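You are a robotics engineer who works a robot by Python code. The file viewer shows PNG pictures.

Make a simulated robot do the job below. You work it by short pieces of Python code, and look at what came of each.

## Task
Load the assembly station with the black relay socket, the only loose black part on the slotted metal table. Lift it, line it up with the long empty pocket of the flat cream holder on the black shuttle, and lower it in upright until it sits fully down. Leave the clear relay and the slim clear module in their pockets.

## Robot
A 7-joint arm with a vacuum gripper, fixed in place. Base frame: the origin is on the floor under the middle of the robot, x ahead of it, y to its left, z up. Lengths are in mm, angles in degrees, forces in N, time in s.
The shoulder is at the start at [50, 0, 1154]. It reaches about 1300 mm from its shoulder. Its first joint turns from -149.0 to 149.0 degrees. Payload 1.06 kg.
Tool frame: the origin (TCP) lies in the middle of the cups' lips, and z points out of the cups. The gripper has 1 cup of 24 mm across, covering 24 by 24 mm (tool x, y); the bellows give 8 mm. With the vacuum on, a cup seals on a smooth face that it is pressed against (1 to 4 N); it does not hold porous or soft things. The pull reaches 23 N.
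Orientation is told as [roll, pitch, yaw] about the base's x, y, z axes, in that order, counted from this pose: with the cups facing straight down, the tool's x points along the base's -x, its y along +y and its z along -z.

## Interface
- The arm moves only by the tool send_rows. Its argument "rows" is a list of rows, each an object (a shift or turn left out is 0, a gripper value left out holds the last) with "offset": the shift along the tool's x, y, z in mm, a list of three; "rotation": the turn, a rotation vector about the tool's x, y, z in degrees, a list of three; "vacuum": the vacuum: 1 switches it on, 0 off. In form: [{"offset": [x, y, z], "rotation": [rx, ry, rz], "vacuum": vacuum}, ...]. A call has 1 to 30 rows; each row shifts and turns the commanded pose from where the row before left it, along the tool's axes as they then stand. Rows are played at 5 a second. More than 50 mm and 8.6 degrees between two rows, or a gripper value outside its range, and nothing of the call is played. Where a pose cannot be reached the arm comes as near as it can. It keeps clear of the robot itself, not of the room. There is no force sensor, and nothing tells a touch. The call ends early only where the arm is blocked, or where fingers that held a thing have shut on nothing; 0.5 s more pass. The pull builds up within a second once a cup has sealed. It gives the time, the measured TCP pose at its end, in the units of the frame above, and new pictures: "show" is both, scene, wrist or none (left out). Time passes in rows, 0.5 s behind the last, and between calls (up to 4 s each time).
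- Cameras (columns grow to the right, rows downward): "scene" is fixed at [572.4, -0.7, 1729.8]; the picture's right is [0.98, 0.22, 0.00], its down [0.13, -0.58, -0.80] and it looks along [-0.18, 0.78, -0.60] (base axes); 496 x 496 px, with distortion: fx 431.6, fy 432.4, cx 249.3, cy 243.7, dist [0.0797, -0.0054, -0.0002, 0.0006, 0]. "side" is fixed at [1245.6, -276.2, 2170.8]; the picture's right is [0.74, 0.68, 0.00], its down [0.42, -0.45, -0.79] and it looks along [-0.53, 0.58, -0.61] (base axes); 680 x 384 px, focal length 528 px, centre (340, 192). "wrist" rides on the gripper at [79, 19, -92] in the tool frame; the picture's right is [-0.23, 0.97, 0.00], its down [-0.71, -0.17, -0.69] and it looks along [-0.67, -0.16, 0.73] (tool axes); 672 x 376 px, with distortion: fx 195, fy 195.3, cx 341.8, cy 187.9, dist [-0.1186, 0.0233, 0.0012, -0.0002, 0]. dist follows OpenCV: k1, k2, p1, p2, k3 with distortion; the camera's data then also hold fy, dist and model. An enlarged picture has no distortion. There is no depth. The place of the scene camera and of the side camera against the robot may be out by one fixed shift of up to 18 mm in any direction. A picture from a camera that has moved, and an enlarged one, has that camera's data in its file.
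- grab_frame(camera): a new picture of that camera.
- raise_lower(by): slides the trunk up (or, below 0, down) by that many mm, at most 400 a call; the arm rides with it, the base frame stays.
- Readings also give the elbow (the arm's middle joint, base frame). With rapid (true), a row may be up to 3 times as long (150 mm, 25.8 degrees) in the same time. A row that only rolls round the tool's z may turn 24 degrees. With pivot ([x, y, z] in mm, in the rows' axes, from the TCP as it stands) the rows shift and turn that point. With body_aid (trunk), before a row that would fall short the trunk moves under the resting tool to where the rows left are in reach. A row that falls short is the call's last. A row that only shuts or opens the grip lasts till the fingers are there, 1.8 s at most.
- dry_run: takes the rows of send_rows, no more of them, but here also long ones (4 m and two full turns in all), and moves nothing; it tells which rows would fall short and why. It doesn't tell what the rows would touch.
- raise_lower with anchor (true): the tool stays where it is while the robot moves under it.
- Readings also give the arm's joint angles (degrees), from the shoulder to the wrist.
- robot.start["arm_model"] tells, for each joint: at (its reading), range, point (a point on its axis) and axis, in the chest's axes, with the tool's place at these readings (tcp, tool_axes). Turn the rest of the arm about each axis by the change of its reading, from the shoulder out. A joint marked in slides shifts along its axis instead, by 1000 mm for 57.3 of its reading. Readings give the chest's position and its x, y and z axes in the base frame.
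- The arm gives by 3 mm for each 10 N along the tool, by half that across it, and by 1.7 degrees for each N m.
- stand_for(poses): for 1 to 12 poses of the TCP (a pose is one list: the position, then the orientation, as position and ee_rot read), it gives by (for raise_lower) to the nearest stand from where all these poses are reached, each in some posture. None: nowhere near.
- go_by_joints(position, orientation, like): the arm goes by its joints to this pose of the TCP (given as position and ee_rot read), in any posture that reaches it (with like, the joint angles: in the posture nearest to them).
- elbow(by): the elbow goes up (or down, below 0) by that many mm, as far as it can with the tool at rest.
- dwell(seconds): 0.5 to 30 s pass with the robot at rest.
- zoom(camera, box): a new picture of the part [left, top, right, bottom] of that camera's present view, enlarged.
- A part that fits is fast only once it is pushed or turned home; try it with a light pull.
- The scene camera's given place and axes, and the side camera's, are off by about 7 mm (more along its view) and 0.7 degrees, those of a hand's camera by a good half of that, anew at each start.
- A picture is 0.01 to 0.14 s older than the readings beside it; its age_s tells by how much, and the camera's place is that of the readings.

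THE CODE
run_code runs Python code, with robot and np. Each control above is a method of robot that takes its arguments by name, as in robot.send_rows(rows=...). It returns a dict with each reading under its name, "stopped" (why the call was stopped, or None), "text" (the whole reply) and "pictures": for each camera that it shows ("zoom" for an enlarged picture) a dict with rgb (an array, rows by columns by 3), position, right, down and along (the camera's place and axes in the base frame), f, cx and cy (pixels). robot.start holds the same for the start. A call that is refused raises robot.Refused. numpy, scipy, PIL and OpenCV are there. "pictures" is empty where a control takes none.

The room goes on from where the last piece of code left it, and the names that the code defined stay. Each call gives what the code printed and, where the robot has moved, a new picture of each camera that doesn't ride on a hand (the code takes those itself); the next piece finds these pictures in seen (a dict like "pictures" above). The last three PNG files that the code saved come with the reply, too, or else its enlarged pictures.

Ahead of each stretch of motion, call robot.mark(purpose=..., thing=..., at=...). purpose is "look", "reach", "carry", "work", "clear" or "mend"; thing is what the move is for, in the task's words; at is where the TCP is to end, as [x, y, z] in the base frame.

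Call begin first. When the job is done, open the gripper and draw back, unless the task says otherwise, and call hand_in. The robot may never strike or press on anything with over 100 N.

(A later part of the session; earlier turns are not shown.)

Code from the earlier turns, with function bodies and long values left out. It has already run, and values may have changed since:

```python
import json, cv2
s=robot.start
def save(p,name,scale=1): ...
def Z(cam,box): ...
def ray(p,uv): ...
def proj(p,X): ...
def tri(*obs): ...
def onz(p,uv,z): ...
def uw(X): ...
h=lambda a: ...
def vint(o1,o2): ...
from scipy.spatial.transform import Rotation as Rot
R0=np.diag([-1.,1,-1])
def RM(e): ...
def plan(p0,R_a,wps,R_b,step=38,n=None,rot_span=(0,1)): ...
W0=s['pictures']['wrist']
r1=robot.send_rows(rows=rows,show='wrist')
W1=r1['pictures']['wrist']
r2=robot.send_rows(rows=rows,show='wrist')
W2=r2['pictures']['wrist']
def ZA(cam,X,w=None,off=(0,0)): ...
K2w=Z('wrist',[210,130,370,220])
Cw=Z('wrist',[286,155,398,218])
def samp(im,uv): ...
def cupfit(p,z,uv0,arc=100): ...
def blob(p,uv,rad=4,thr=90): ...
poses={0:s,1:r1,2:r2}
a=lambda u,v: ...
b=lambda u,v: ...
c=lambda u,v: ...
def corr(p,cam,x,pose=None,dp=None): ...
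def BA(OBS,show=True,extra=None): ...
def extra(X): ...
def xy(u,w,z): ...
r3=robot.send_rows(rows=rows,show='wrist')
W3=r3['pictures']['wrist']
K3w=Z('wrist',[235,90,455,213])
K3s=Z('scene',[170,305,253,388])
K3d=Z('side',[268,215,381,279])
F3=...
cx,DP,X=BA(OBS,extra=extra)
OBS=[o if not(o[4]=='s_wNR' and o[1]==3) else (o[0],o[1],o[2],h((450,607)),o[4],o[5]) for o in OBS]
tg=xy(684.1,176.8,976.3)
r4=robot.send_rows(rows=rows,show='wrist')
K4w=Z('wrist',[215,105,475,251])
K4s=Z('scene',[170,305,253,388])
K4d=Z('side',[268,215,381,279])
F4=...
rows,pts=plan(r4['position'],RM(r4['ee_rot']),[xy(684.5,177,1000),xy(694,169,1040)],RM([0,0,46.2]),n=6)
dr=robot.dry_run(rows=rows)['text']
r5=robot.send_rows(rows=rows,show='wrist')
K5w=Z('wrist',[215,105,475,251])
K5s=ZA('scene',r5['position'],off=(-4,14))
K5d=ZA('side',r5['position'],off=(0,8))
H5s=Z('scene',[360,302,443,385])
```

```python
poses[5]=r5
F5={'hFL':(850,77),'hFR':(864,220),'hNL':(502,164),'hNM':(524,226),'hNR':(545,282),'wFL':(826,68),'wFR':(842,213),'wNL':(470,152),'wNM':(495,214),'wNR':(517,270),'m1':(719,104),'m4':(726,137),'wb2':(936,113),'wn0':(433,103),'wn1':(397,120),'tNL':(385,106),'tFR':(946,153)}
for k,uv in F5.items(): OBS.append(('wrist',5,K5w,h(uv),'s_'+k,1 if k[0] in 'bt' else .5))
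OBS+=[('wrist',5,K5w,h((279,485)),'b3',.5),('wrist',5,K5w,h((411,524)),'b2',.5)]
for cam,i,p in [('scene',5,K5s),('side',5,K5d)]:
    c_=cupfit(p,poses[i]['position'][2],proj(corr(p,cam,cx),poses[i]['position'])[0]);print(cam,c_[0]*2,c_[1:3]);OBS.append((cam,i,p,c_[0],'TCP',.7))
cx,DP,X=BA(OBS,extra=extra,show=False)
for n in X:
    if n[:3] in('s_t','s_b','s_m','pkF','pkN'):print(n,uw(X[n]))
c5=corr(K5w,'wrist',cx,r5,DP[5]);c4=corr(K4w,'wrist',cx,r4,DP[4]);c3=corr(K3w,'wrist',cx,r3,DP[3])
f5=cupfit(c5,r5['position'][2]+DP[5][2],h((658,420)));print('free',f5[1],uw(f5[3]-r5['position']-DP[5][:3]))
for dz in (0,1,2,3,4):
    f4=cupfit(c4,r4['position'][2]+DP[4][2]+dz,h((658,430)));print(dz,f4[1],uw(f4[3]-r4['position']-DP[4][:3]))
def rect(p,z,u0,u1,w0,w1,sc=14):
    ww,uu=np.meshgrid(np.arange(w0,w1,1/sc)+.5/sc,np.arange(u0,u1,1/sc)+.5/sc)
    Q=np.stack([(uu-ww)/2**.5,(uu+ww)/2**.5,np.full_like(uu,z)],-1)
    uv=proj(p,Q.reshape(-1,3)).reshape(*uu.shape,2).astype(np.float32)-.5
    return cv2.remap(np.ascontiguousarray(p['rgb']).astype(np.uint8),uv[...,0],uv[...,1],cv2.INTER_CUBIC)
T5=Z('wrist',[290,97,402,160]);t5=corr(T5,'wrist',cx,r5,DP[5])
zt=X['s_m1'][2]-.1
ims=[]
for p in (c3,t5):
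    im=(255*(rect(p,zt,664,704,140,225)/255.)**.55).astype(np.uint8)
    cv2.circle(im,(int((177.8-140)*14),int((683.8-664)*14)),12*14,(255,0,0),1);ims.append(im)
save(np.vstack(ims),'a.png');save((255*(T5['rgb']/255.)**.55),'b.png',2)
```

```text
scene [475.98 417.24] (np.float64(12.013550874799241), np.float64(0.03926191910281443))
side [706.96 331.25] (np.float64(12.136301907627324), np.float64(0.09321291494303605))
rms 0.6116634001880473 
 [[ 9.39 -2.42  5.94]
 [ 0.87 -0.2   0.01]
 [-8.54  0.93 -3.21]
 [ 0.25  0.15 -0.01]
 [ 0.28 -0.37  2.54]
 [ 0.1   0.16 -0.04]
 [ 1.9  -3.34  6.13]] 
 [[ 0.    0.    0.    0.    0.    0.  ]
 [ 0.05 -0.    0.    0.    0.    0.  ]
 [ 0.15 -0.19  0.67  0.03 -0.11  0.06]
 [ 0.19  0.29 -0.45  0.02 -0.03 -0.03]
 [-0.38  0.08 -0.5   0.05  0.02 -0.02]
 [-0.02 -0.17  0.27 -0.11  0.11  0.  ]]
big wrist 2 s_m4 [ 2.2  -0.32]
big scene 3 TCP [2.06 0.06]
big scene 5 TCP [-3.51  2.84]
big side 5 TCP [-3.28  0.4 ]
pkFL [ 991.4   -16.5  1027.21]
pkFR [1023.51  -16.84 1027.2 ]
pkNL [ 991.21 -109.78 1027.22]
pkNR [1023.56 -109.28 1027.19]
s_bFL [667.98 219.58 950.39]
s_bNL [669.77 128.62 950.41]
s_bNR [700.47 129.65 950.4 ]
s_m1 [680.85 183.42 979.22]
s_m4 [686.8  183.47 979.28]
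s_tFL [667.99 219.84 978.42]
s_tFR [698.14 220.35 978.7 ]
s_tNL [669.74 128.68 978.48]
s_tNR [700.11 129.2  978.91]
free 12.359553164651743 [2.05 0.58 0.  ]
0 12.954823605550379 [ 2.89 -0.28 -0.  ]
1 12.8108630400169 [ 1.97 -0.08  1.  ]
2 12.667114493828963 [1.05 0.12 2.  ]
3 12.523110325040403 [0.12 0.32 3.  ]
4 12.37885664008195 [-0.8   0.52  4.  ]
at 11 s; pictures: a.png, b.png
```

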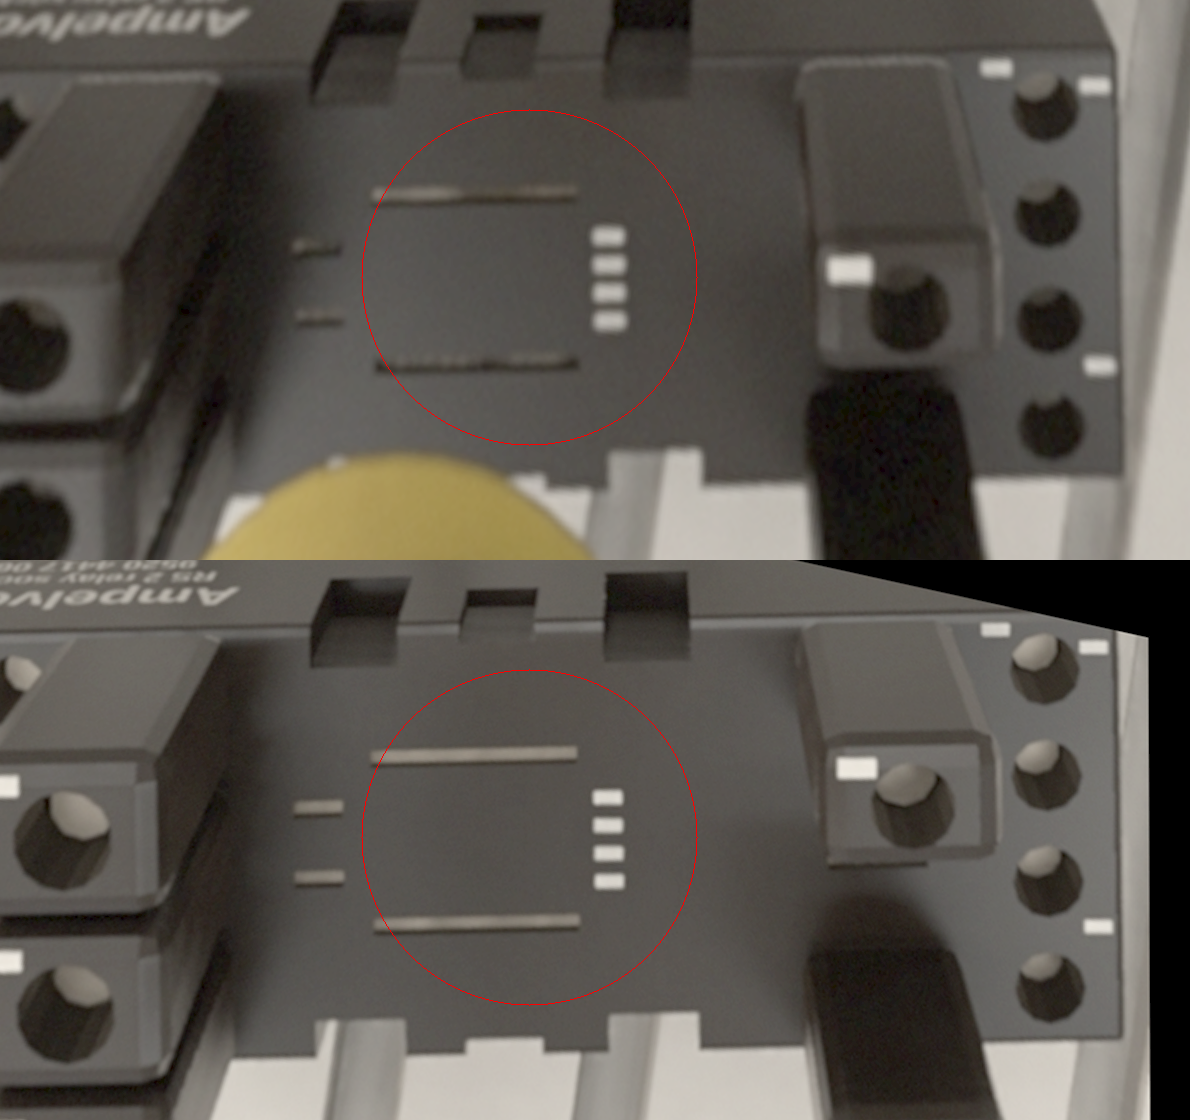

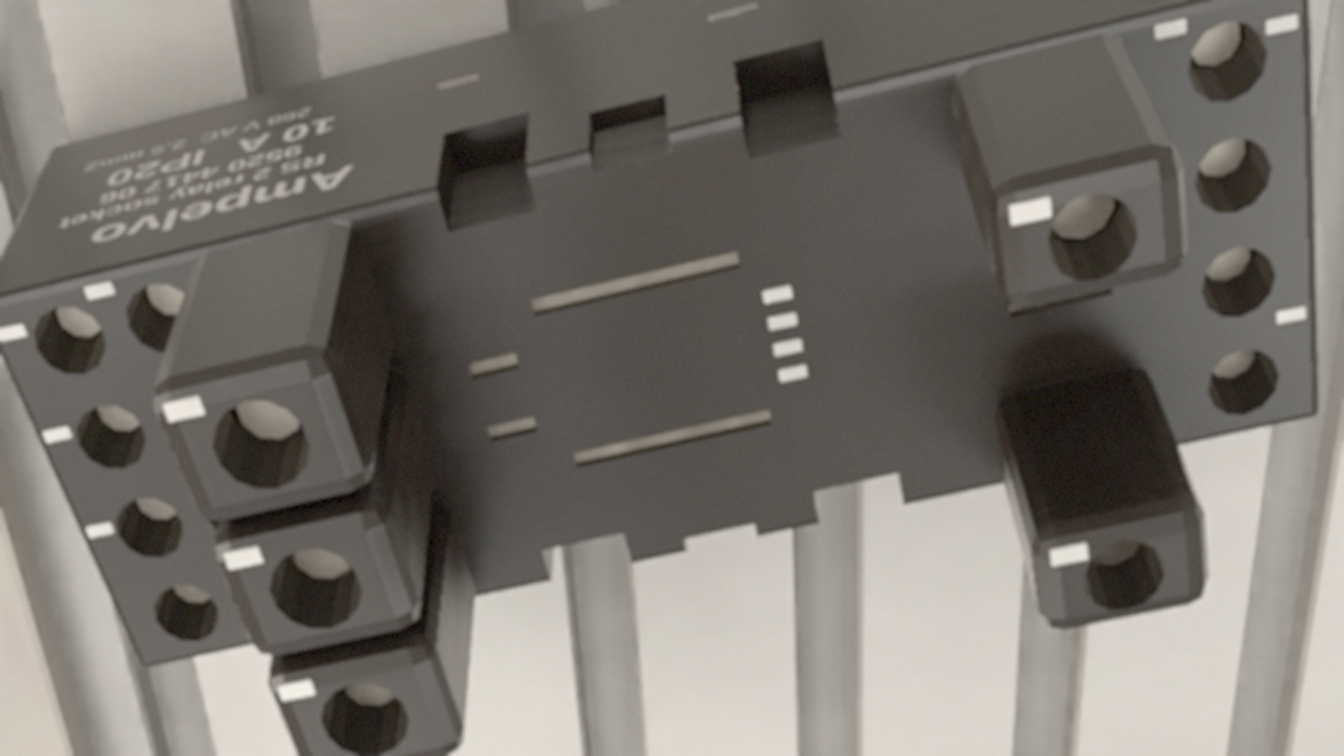

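```python
Cw5=Z('wrist',[286,155,398,218])
for nm,p,i in [('Cw',Cw,2),('K2w',K2w,2),('K3w',K3w,3),('K4w',K4w,4),('K5w',K5w,5),('Cw5',Cw5,5)]:
    q=corr(p,'wrist',cx,poses[i]);T=np.array(poses[i]['position'])
    f=cupfit(q,T[2],proj(q,T)[0],arc=80);R=RM(poses[i]['ee_rot'])
    print(nm,round(f[1],2),round(f[2],3),R.T@(f[3]-T),'cam in tool',R.T@(p['position']-T), (R.T@p['along']*100))
def toolview(p,i,sc=1500,n=(420,700)):
    q=dict(p);q.update(f=sc,cx=n[0]/2,cy=150);q.pop('dist',None)
    vv,uu=np.mgrid[:n[1],:n[0]]+.5
    u=(uu-q['cx'])/sc*p['f']+p['cx']-.5;v=(vv-q['cy'])/sc*p['f']+p['cy']-.5
    return cv2.remap(np.ascontiguousarray(p['rgb']).astype(np.uint8),u.astype(np.float32),v.astype(np.float32),cv2.INTER_CUBIC)
save(np.hstack([toolview(K2w,2),toolview(K4w,4),toolview(K5w,5)]),'a.png')
save(np.hstack([K3d['rgb'][60:320,270:420],K4d['rgb'][60:320,270:420],K5d['rgb'][60:320,280:430]]),'b.png',3)
```

```text
Cw 12.31 0.029 [ 0.33 -0.01 -0.  ] cam in tool [ 79.37  18.99 -91.13] [-66.81 -16.08  72.63]
K2w 12.25 0.037 [ 0.3  -0.04 -0.  ] cam in tool [ 79.37  18.99 -91.13] [-66.81 -16.08  72.63]
K3w 12.45 0.05 [-0.06 -0.29  0.  ] cam in tool [ 80.01  19.1  -92.87] [-66.62 -16.12  72.82]
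K4w 12.84 0.054 [-2.74 -0.28  0.  ] cam in tool [ 79.5   19.59 -92.67] [-66.67 -16.28  72.73]
K5w 12.4 0.072 [-2.09  0.51  0.01] cam in tool [ 77.7   19.99 -92.1 ] [-66.65 -16.33  72.74]
Cw5 12.43 0.041 [-1.91  0.54  0.01] cam in tool [ 77.7   19.99 -92.1 ] [-66.65 -16.33  72.74]
at 11 s; pictures: a.png, b.png
```

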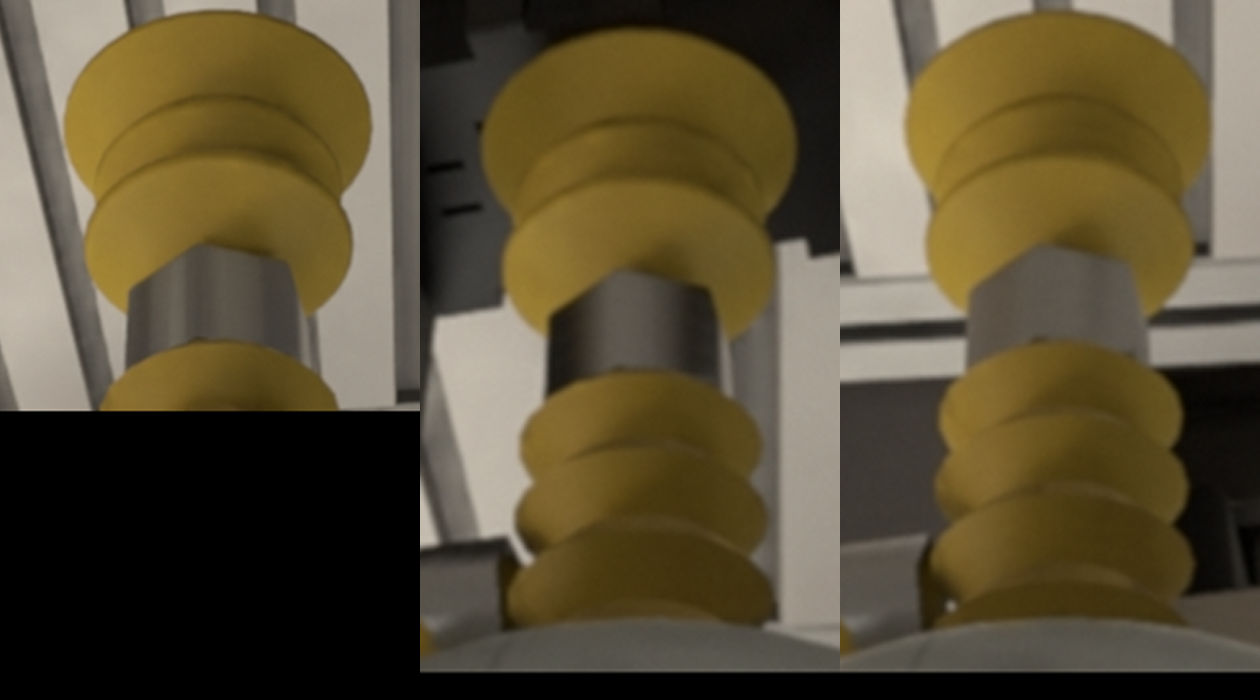

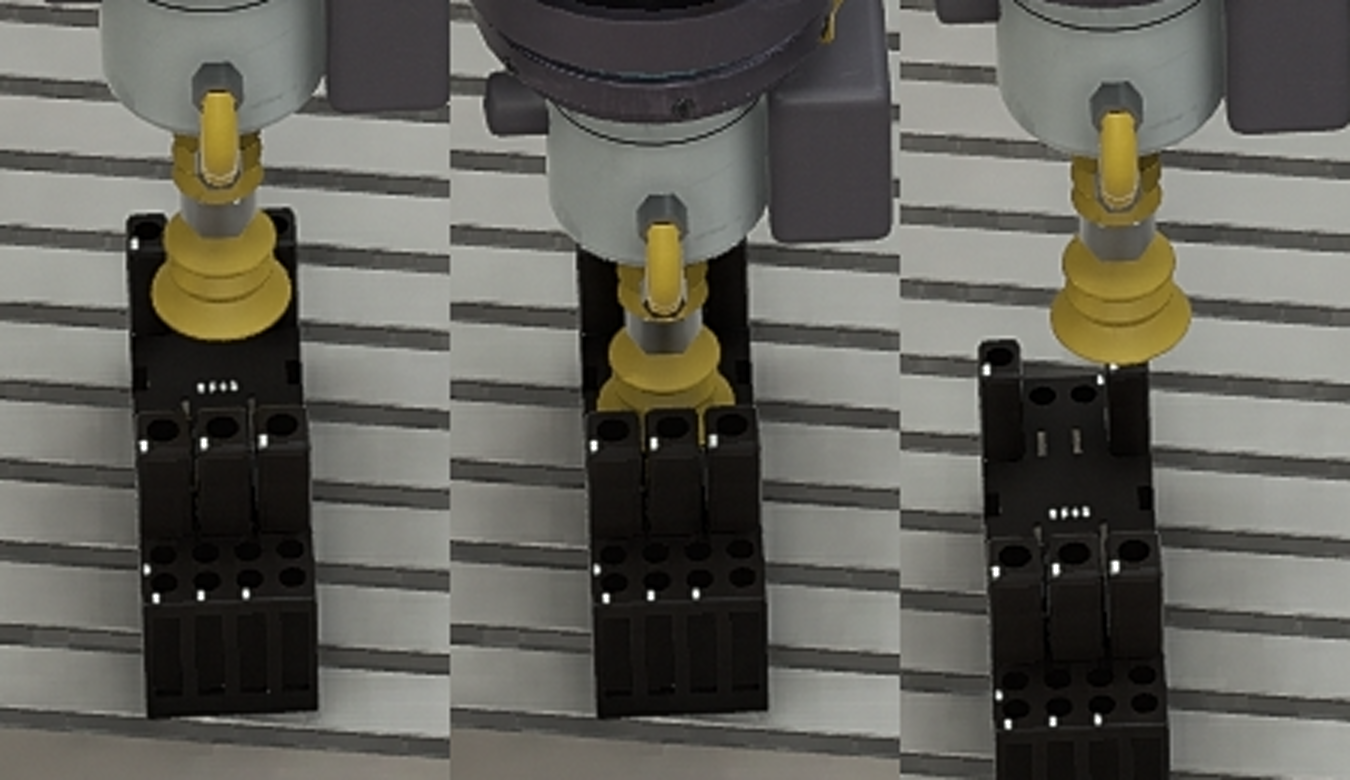

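```python
WP={0:W0,1:W1,2:W2,3:W3,4:r4['pictures']['wrist'],5:r5['pictures']['wrist']}
raw={0:s,1:r1,2:r2,3:r3,4:r4,5:r5}
def camR(p):
    M=np.stack([p['right'],p['down'],p['along']],1);U,_,V=np.linalg.svd(M);return U@V
Rtc=Rot.from_matrix([RM(raw[i]['ee_rot']).T@camR(WP[i]) for i in WP]).mean().as_matrix()
ttc=np.mean([(camR(WP[i])@Rtc.T).T@(WP[i]['position']-raw[i]['position']) for i in WP],0);print(ttc)
def tcp(p):
    R=camR(p)@Rtc.T
    return {'position':p['position']-R@ttc,'ee_rot':Rot.from_matrix(R@R0.T).as_euler('xyz',degrees=True)}
for i in WP:
    poses[i]=tcp(WP[i]);print(i,poses[i],raw[i]['position'],uw(poses[i]['position']))
cx,DP,X=BA(OBS,extra=extra,show=False)
for n in X:
    if n[:3] in('s_t','s_b','s_m','pkF','pkN'):print(n,uw(X[n]))
```

```text
[ 79.32  18.94 -91.85]
0 {'position': array([ -94.69,  934.7 , 1277.32]), 'ee_rot': array([0.02, 0.09, 0.07])} [-95.0, 935.2, 1278.2] [ 593.97  727.89 1277.32]
1 {'position': array([-103.66,  868.65, 1273.07]), 'ee_rot': array([0.06, 0.11, 0.  ])} [-102.7, 869.7, 1273.6] [ 540.93  687.53 1273.07]
2 {'position': array([ 265.89,  653.64, 1049.7 ]), 'ee_rot': array([ 0.25, -0.09, 44.88])} [265.9, 653.5, 1050.3] [ 650.21  274.18 1049.7 ]
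3 {'position': array([ 360.22,  607.65, 1011.52]), 'ee_rot': array([-0.19,  0.06, 46.19])} [360.9, 608.1, 1010.6] [ 684.39  174.96 1011.52]
4 {'position': array([357.31, 609.37, 977.23]), 'ee_rot': array([-0.25,  0.  , 46.13])} [357.8, 609.2, 976.4] [683.55 178.23 977.23]
5 {'position': array([ 370.3 ,  611.18, 1039.56]), 'ee_rot': array([ 0.11, -0.18, 46.13])} [369.8, 609.5, 1039.3] [ 694.01  170.33 1039.56]
rms 0.4953744342727769 
 [[ 8.84 -3.19  5.75]
 [ 0.76 -0.27  0.15]
 [-7.57  2.91 -2.09]
 [ 0.13  0.09  0.16]
 [ 0.6  -0.43  2.91]
 [ 0.03 -0.02 -0.2 ]
 [ 2.86 -0.63  8.23]] 
 [[ 0.    0.    0.    0.    0.    0.  ]
 [ 0.16  0.09 -0.02  0.    0.    0.  ]
 [-0.11 -0.48  0.89  0.   -0.07  0.05]
 [ 0.33  0.41 -0.61 -0.   -0.   -0.02]
 [-0.28  0.25 -0.51  0.03  0.02 -0.01]
 [-0.1  -0.26  0.23 -0.02  0.05 -0.  ]]
big wrist 2 s_m4 [ 2.11 -0.42]
big wrist 2 b3 [2.04 1.23]
pkFL [ 992.19  -15.47 1027.45]
pkFR [1024.31  -15.73 1027.44]
pkNL [ 992.35 -108.69 1027.47]
pkNR [1024.71 -108.12 1027.44]
s_bFL [668.07 219.85 950.21]
s_bNL [670.06 128.96 950.23]
s_bNR [700.69 130.01 950.22]
s_m1 [680.93 183.72 979.1 ]
s_m4 [686.88 183.79 979.16]
s_tFL [668.01 220.08 978.26]
s_tFR [698.21 220.69 978.57]
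s_tNL [669.94 129.04 978.35]
s_tNR [700.34 129.62 978.76]
at 11 s; pictures: none, as the robot has not moved
```

```python
P5=poses[5]
tg=xy(684.2,176.6,971.6)
rows,pts=plan(P5['position'],RM(P5['ee_rot']),[xy(685.2,176,1005),xy(684.2,176.6,985),tg],RM([0,0,46.2]),n=8)
print(np.array([uw(p) for p in pts]))
rows[0]['vacuum']=0;rows[-3]['vacuum']=1
rows+=[{'vacuum':1}]*4
robot.mark(purpose='mend',thing='black relay socket',at=tg.tolist())
r6=robot.send_rows(rows=rows,show='wrist');print(r6['text'])
P6=tcp(r6['pictures']['wrist']);print(uw(P6['position']),P6['ee_rot'])
K6w=Z('wrist',[215,105,475,251]);K6s=Z('scene',[170,305,253,388])
save(K6w,'a.png',2);save(np.hstack([toolview(K5w,5),toolview(K4w,4),toolview(K6w,5)]),'b.png')
```

```text
[[ 693.3   170.79 1037.37]
 [ 691.22  172.13 1030.8 ]
 [ 688.07  174.16 1019.78]
 [ 685.37  175.89 1006.32]
 [ 684.32  176.54  992.49]
 [ 684.18  176.61  980.87]
 [ 684.19  176.6   973.92]
 [ 684.2   176.6   971.6 ]]
clock: 13.1
position: [358.3, 606.6, 972.6]
ee_rot: [0.2, -0.1, 46.2]
joint angles: [-63.0, 90.9, 5.8, 5.8, 0.1, -90.7, 16.8]
elbow: [314.8, 516.9, 1163.6]
joints allow a turn about the tool's z of: [150.0, -180.0]
trunk travel left (down, up): [-649.0, 61.0]
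chest position: [-0.6, -0.3, 1155.2]
chest axes: [[1.0, 0.0, 0.0001], [0.0, 1.0, 0.0001], [-0.0001, -0.0001, 1.0]]
[682.65 175.43 972.47] [ 0.28 -0.15 46.14]
at 13 s; pictures: scene, side, a.png, b.png
```

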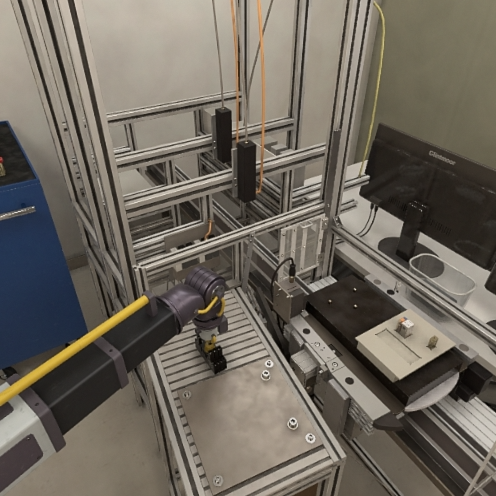

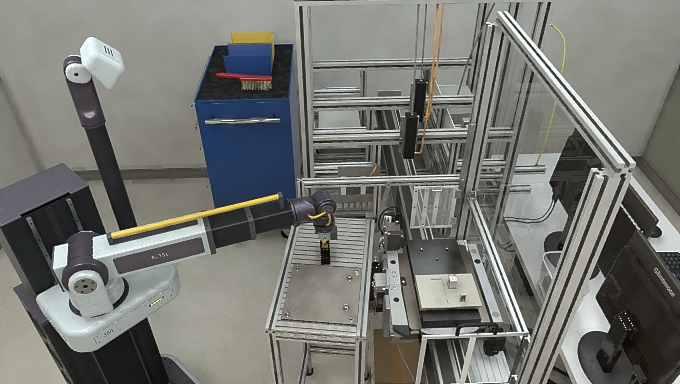

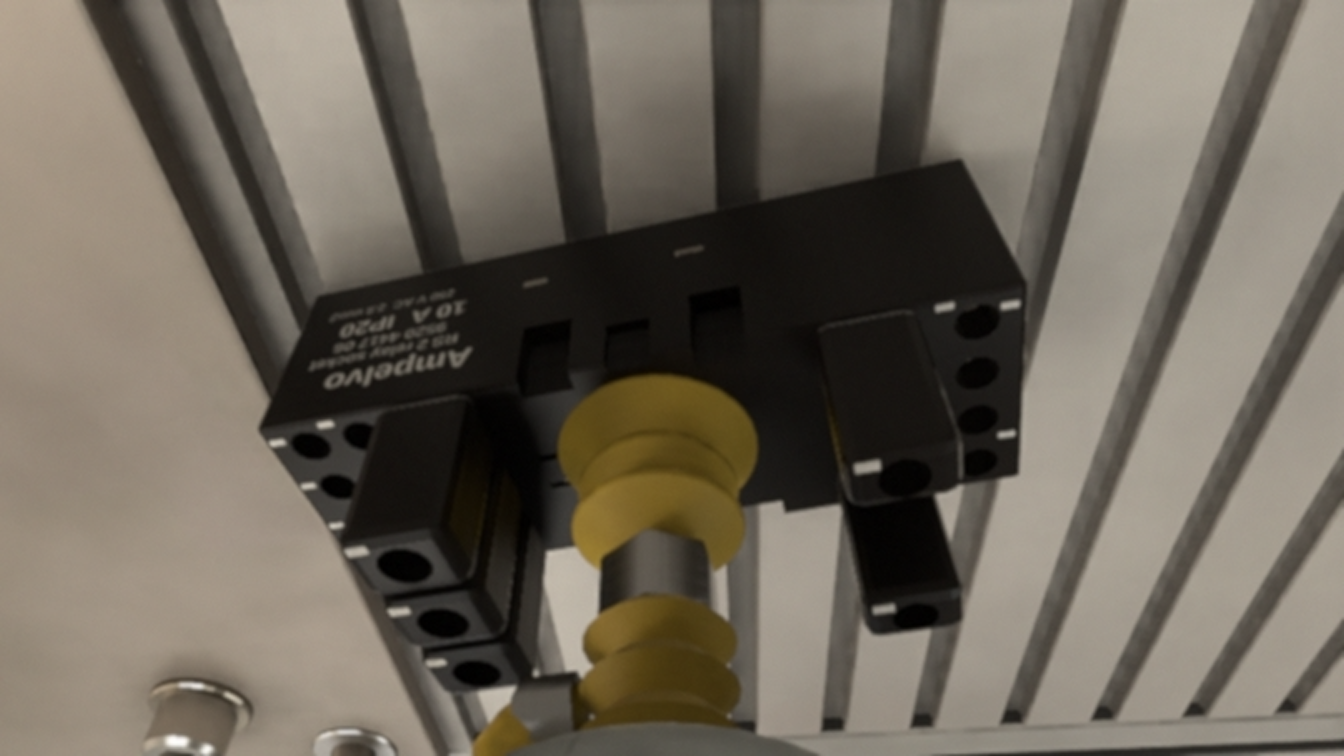

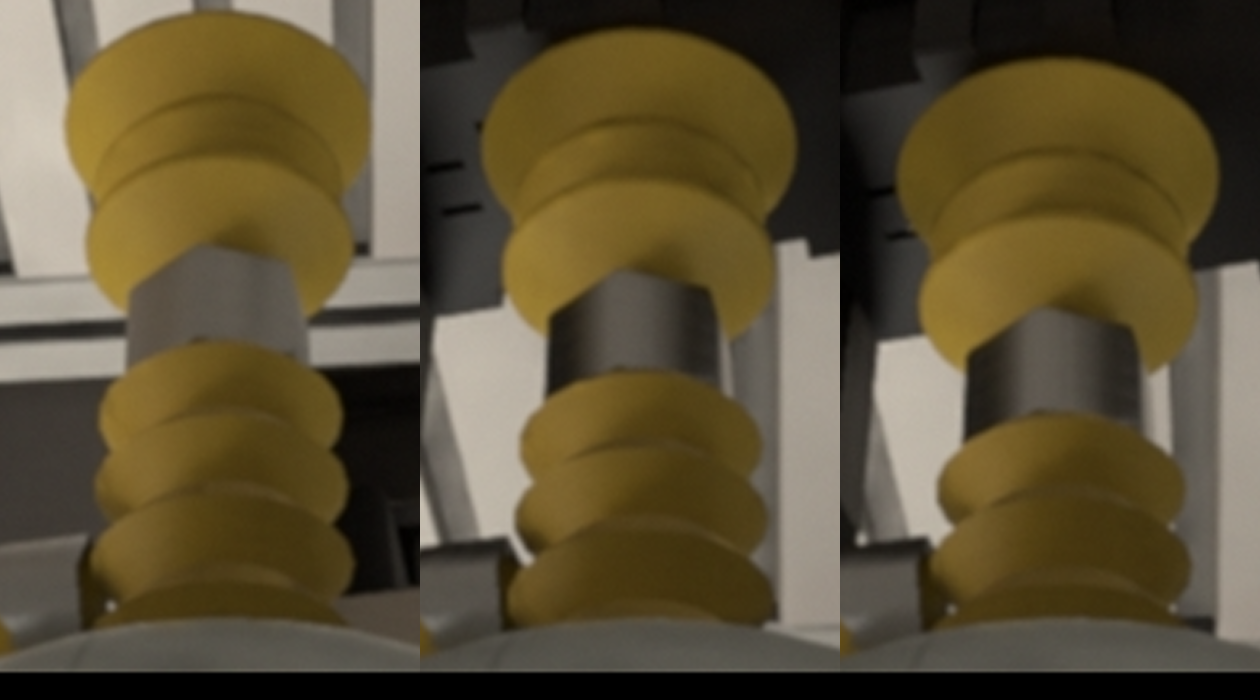

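```python
poses[6]=P6
F6={'hFL':(906,476),'hFR':(916,615),'hNL':(405,565),'hNM':(443,623),'hNR':(477,672),'wFL':(867,467),'wFR':(884,609),'wNL':(357,552),'wNM':(399,611),'wNR':(436,663),'wb0':(945,307),'wb1':(1011,304),'wb2':(1006,434),'wn0':(325,425),'wn1':(277,443),'bFL':(961,159),'bNL':(319,297),'tFL':(1026,281),'tNL':(260,429),'tFR':(1018,473)}
for k,uv in F6.items(): OBS.append(('wrist',6,K6w,h(uv),'s_'+k,1 if k[0] in 'bt' else .5))
robot.mark(purpose='carry',thing='black relay socket',at=xy(1008,-60,1050).tolist())
r7=robot.send_rows(rows=[{'offset':[0,0,-d]} for d in (3,7,10,10,6)],show='wrist');print(r7['text'])
P7=tcp(r7['pictures']['wrist']);print(uw(P7['position']),P7['ee_rot'])
K7w=Z('wrist',[215,105,475,251]);K7s=ZA('scene',r7['position'],off=(-4,14));K7d=ZA('side',r7['position'],off=(0,8))
save(K7w,'a.png',2);save(K7s,'b.png',2)
```

```text
clock: 14.5
position: [358.8, 607.5, 1007.9]
ee_rot: [0.1, -0.1, 46.2]
joint angles: [-63.0, 93.9, 5.8, 5.8, 0.1, -93.6, 16.9]
elbow: [311.2, 520.5, 1190.4]
joints allow a turn about the tool's z of: [150.0, -180.0]
trunk travel left (down, up): [-649.0, 61.0]
chest position: [-0.4, 0.0, 1155.2]
chest axes: [[1.0, 0.0, 0.0], [0.0, 1.0, -0.0001], [0.0, 0.0001, 1.0]]
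[ 683.8   176.04 1006.83] [ 0.12 -0.16 46.15]
at 15 s; pictures: scene, side, a.png, b.png
```

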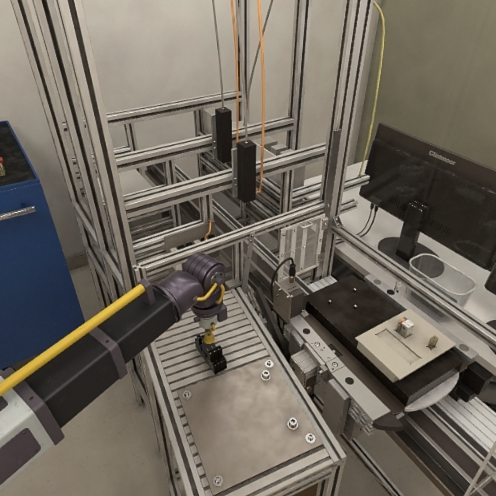

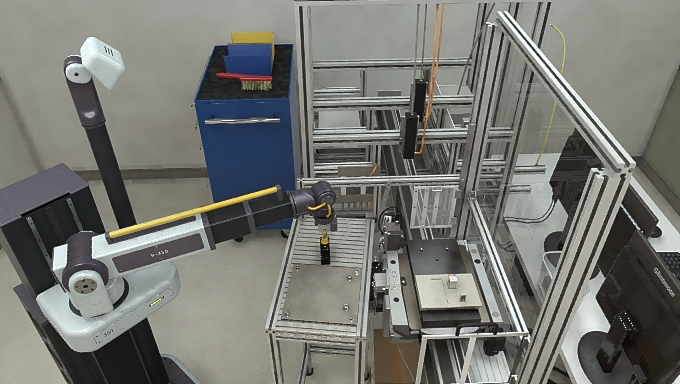

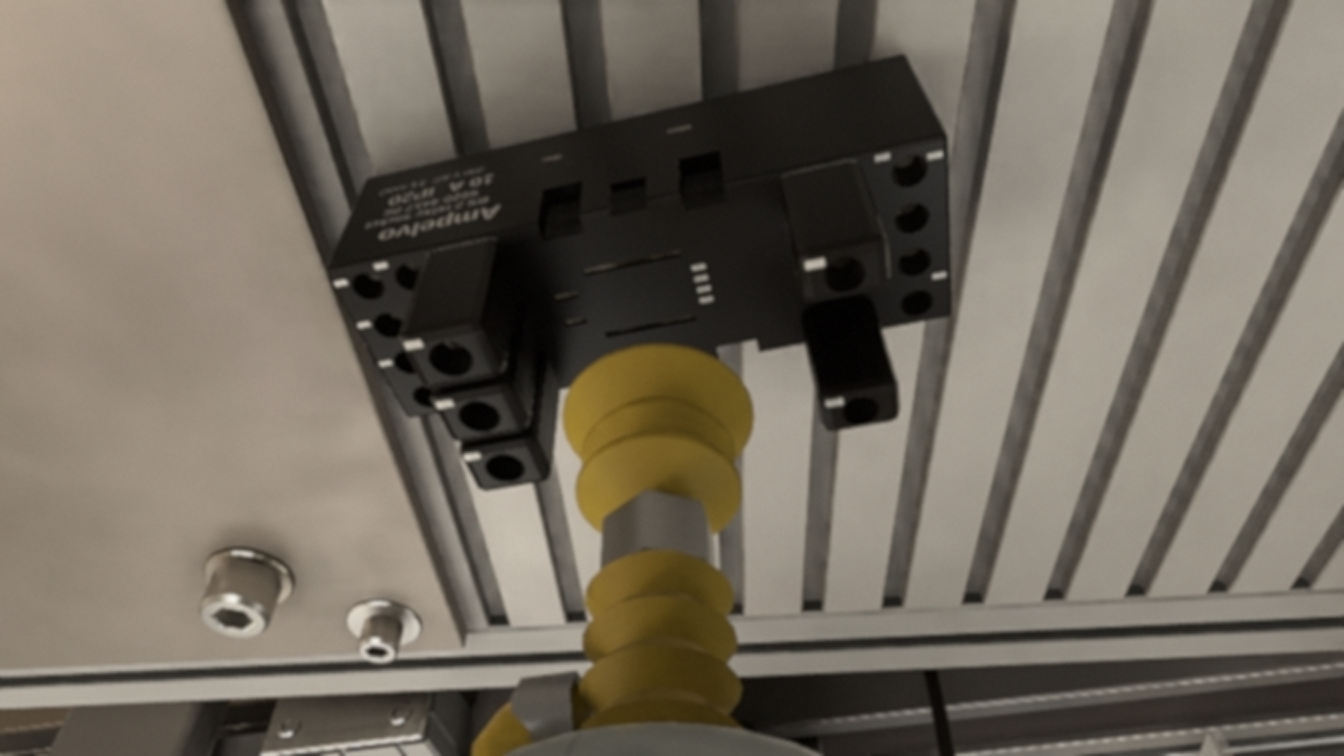

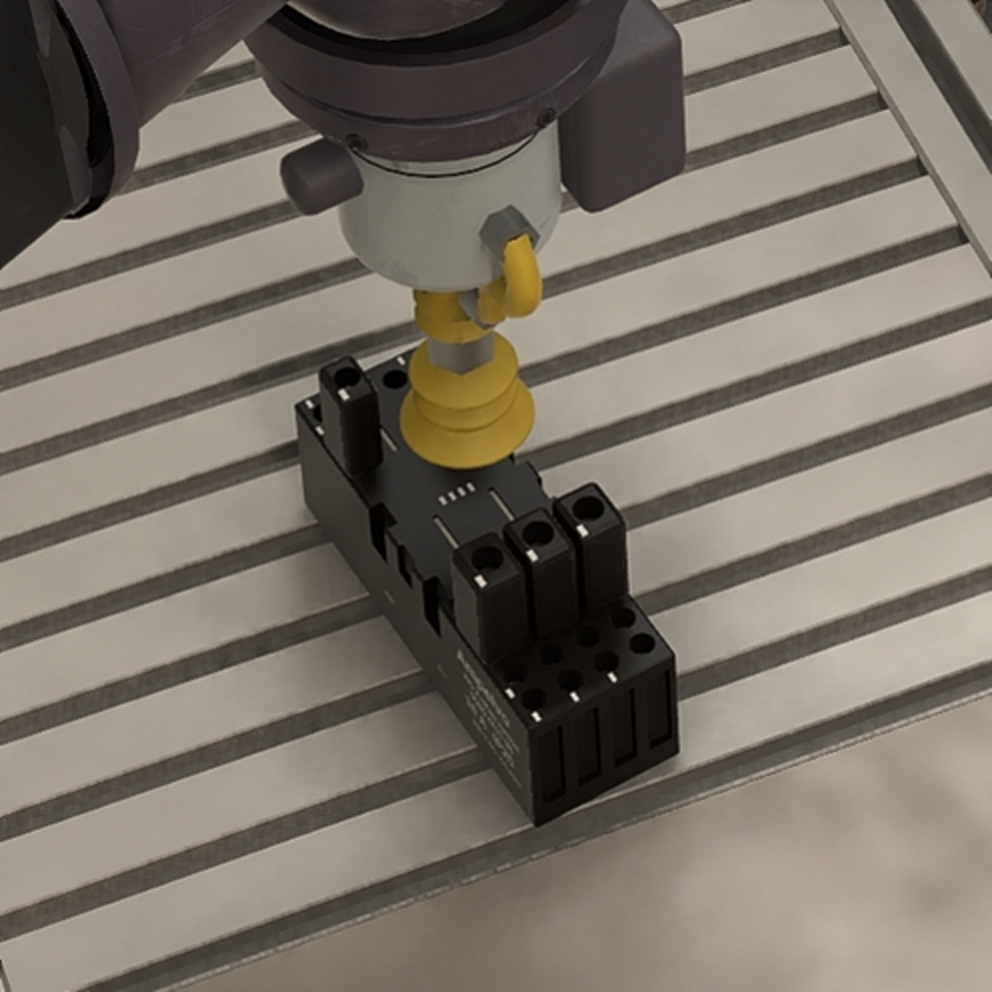

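```python
poses[7]=P7
F7={'hFL':(845,273),'hFR':(861,410),'hNL':(451,359),'hNM':(479,416),'hNR':(505,467),'wFL':(815,264),'wFR':(835,402),'wNL':(414,344),'wNM':(445,404),'wNR':(473,456),'wb0':(882,157),'wb1':(935,155),'wb2':(939,275),'wn0':(381,266),'wn1':(341,283),'bFL':(904,55),'bNL':(367,180),'tFL':(946,134),'tNL':(327,269),'tFR':(951,315),'m1':(698,267),'m4':(706,299)}
for k,uv in F7.items(): OBS.append(('wrist',7,K7w,h(uv),'s_'+k,1 if k[0] in 'bt' else .5))
OBS+=[('wrist',7,K7w,h((233,619)),'b3',.6),('wrist',7,K7w,h((377,653)),'b2',.6)]
for cam,i,p in [('scene',7,K7s),('side',7,K7d)]:
    c_=cupfit(p,poses[i]['position'][2],proj(corr(p,cam,cx),poses[i]['position'])[0]);OBS.append((cam,i,p,c_[0],'TCP',.7))
cx,DP,X=BA(OBS,extra=extra,show=False)
cmdz={2:1050,3:1007.7,4:973.4,5:1037.0,6:969.04,7:1005.04}
TP={i:uw(poses[i]['position']+DP[i][:3]) for i in cmdz}
for i in cmdz: print(i,TP[i],TP[i][2]-cmdz[i])
print(uw(X['s_m1']),uw(X['s_m4']))
print('shift',cv2.phaseCorrelate(K3s['rgb'][270:400,240:335].mean(2),K7s['rgb'][270:400,240:335].mean(2)))
print({k:v for k,v in r6.items() if k not in('pictures','text')})
zt=X['s_m1'][2]-.1
t5=corr(T5,'wrist',cx,poses[5],DP[5])
im=(255*(rect(t5,zt,664,704,150,205,24)/255.)**.55).astype(np.uint8)
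for i,col in((4,(255,0,0)),(6,(0,255,0))): cv2.circle(im,(int((TP[i][1]-150)*24),int((TP[i][0]-664)*24)),12*24,col,1)
save(im,'a.png')
T7=Z('wrist',[290,128,402,191]);save((255*(T7['rgb']/255.)**.5),'b.png',2)
save(np.hstack([K3s['rgb'][0:250,120:370],K4s['rgb'][50:300,120:370],K6s['rgb'][60:310,120:370],K7s['rgb'][0:250,120:370]]),'c.png',1.5)
```

```text
rms 0.47871615004517554 
 [[ 8.61 -3.16  5.78]
 [ 0.72 -0.25  0.13]
 [-7.15  2.64 -1.82]
 [ 0.1   0.11  0.14]
 [ 0.52 -0.37  2.67]
 [ 0.03  0.07 -0.17]
 [ 3.3  -1.18  8.91]] 
 [[ 0.    0.    0.    0.    0.    0.  ]
 [ 0.15  0.12  0.03  0.    0.    0.  ]
 [-0.14 -0.69  0.66  0.   -0.08  0.06]
 [ 0.35  0.07 -0.94 -0.01 -0.01 -0.02]
 [-0.3  -0.13 -0.89  0.03  0.02 -0.  ]
 [-0.07 -0.59 -0.04 -0.03  0.02 -0.01]
 [ 0.31  1.02  0.44 -0.02 -0.    0.  ]
 [-0.31  0.2   0.72  0.02  0.06 -0.02]]
big wrist 2 s_m4 [ 2.14 -0.51]
big wrist 2 b3 [2.02 1.28]
2 [ 649.62  273.79 1050.36] 0.3587514469220423
3 [ 684.69  174.76 1010.58] 2.878479169949287
4 [683.25 178.35 976.34] 2.9412475396800346
5 [ 693.55  169.96 1039.52] 2.521438852783376
6 [683.59 175.93 972.91] 3.8671971550261333
7 [ 683.73  176.39 1007.54] 2.5040475214620983
[680.68 183.48 978.74] [686.62 183.57 978.8 ]
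shift ((-0.08447486895747858, 0.4795236434254946), 1.0147052356367046)
{'stopped': None, 'clock': 13.1, 'position': [358.3, 606.6, 972.6], 'ee_rot': [0.2, -0.1, 46.2], 'joint angles': [-63.0, 90.9, 5.8, 5.8, 0.1, -90.7, 16.8], 'elbow': [314.8, 516.9, 1163.6], "joints allow a turn about the tool's z of": [150.0, -180.0], 'trunk travel left (down, up)': [-649.0, 61.0], 'chest position': [-0.6, -0.3, 1155.2], 'chest axes': [[1.0, 0.0, 0.0001], [0.0, 1.0, 0.0001], [-0.0001, -0.0001, 1.0]]}
at 15 s; pictures: a.png, b.png, c.png
```

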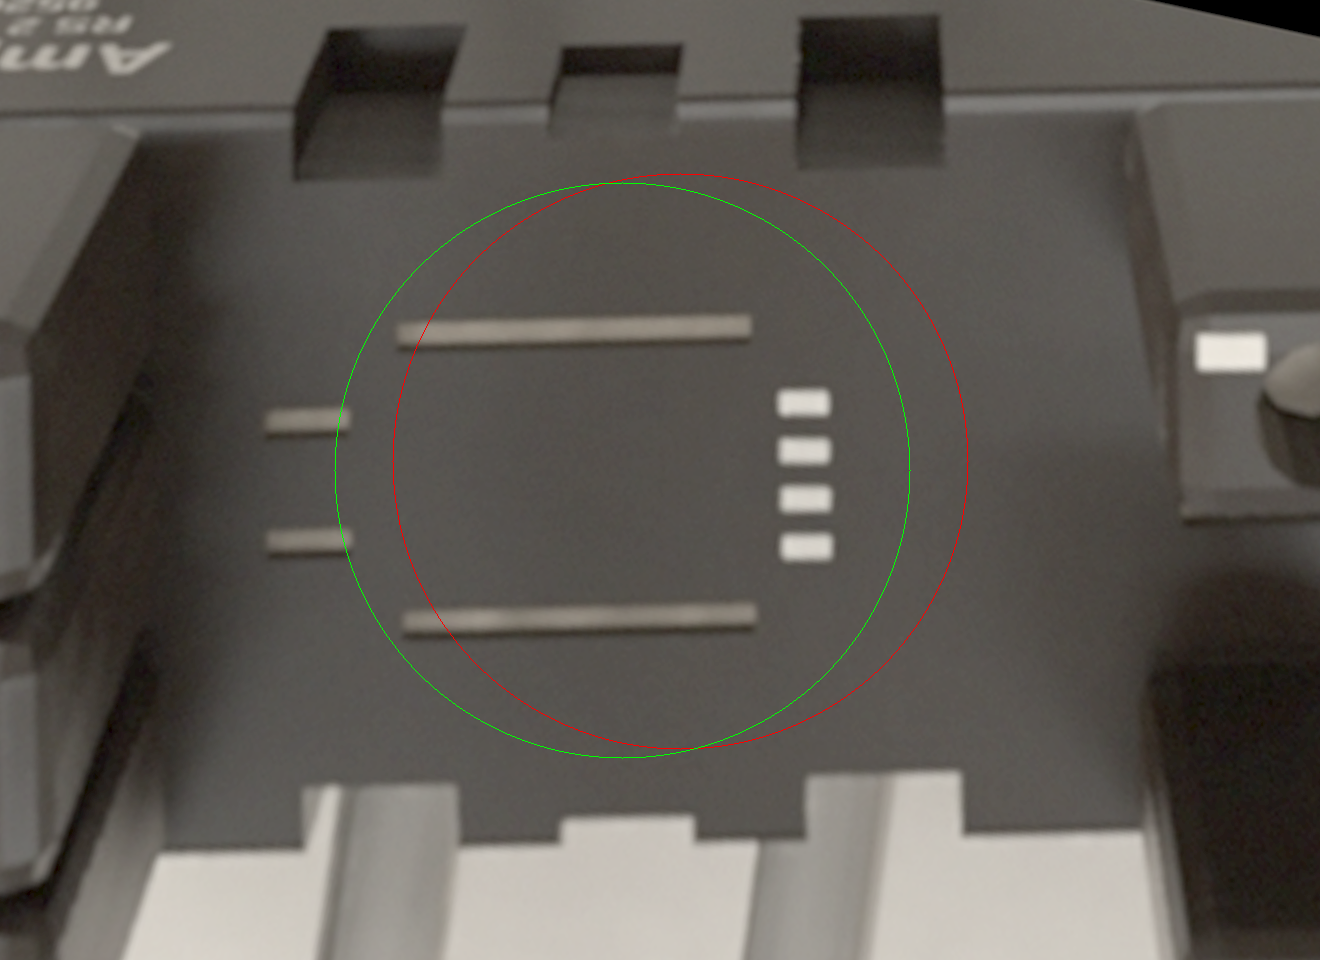

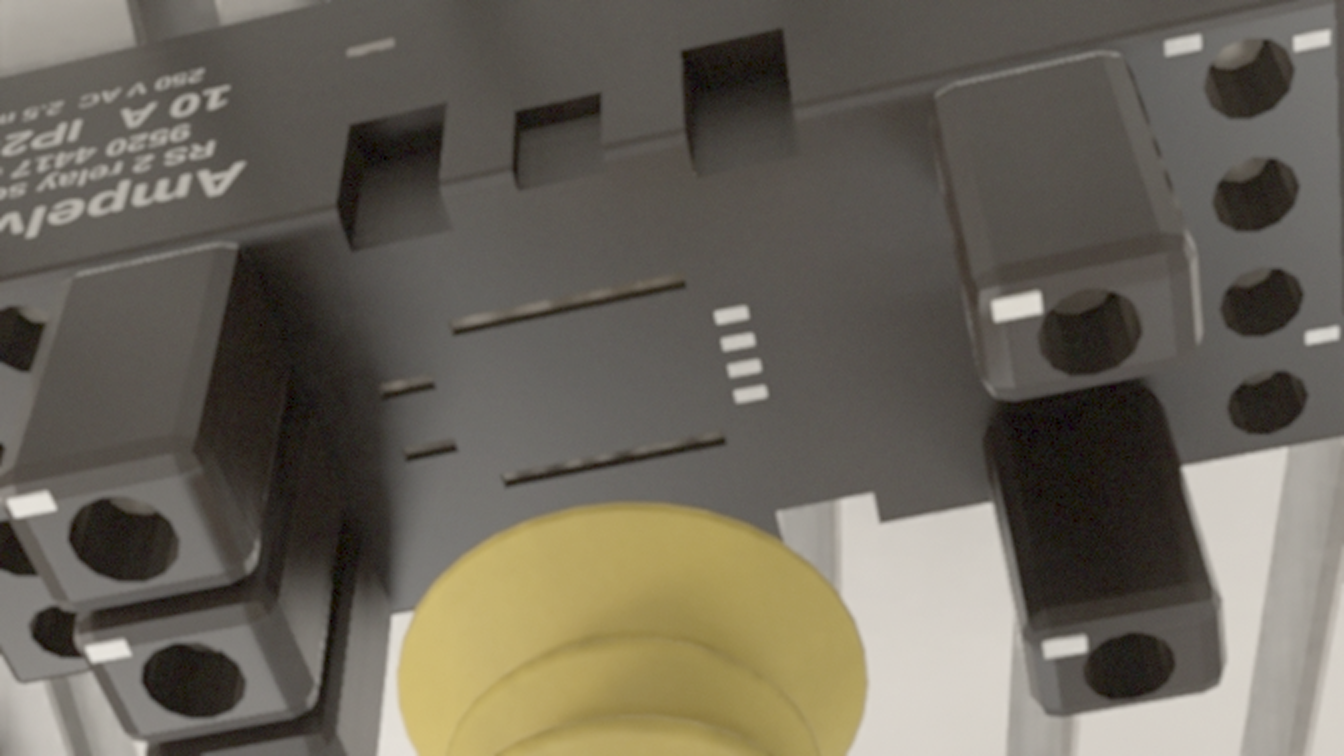

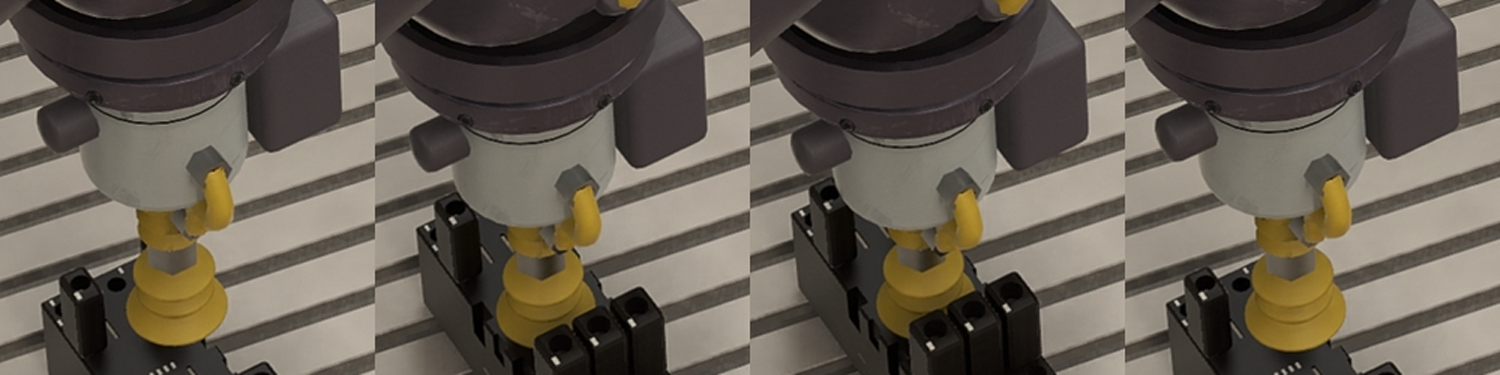

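```python
robot.mark(purpose='mend',thing='black relay socket',at=xy(683.9,176.7,970.3).tolist())
rows=[{'offset':[-.25,.6,6],'vacuum':0},{'offset':[0,0,11],'vacuum':0},{'offset':[0,0,9],'vacuum':1},{'offset':[0,0,6],'vacuum':1},{'offset':[0,0,4],'vacuum':1},{'offset':[0,0,2.5],'vacuum':1},{'offset':[0,0,1.5],'vacuum':1}]
r8=robot.send_rows(rows=rows);print(r8['text'])
r8=robot.dwell(seconds=1.0);print(r8['text'])
K8w=Z('wrist',[215,105,475,251]);P8=tcp(K8w);print(uw(P8['position']),P8['ee_rot'])
save(K8w,'a.png',2);save(np.hstack([toolview(K5w,5),toolview(K6w,4),toolview(K8w,5)]),'b.png')
```

```text
clock: 16.2
position: [359.2, 607.8, 970.1]
ee_rot: [0.1, -0.1, 46.2]
joint angles: [-63.1, 90.7, 5.8, 5.8, 0.1, -90.5, 16.9]
elbow: [311.5, 516.6, 1161.5]
joints allow a turn about the tool's z of: [150.0, -180.0]
trunk travel left (down, up): [-649.0, 61.0]
chest position: [0.4, 0.4, 1154.0]
chest axes: [[1.0, 0.0, 0.0002], [0.0, 1.0, 0.0003], [-0.0002, -0.0003, 1.0]]
clock: 17.2
position: [359.1, 607.8, 970.1]
ee_rot: [0.1, -0.1, 46.2]
joint angles: [-63.1, 90.7, 5.8, 5.8, 0.1, -90.5, 16.9]
elbow: [311.5, 516.6, 1161.5]
trunk travel left (down, up): [-649.0, 61.0]
chest position: [0.3, 0.4, 1153.9]
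chest axes: [[1.0, 0.0, 0.0002], [0.0, 1.0, 0.0003], [-0.0002, -0.0003, 1.0]]
[683.32 177.14 969.86] [ 0.21 -0.13 46.13]
at 17 s; pictures: scene, side, a.png, b.png
```

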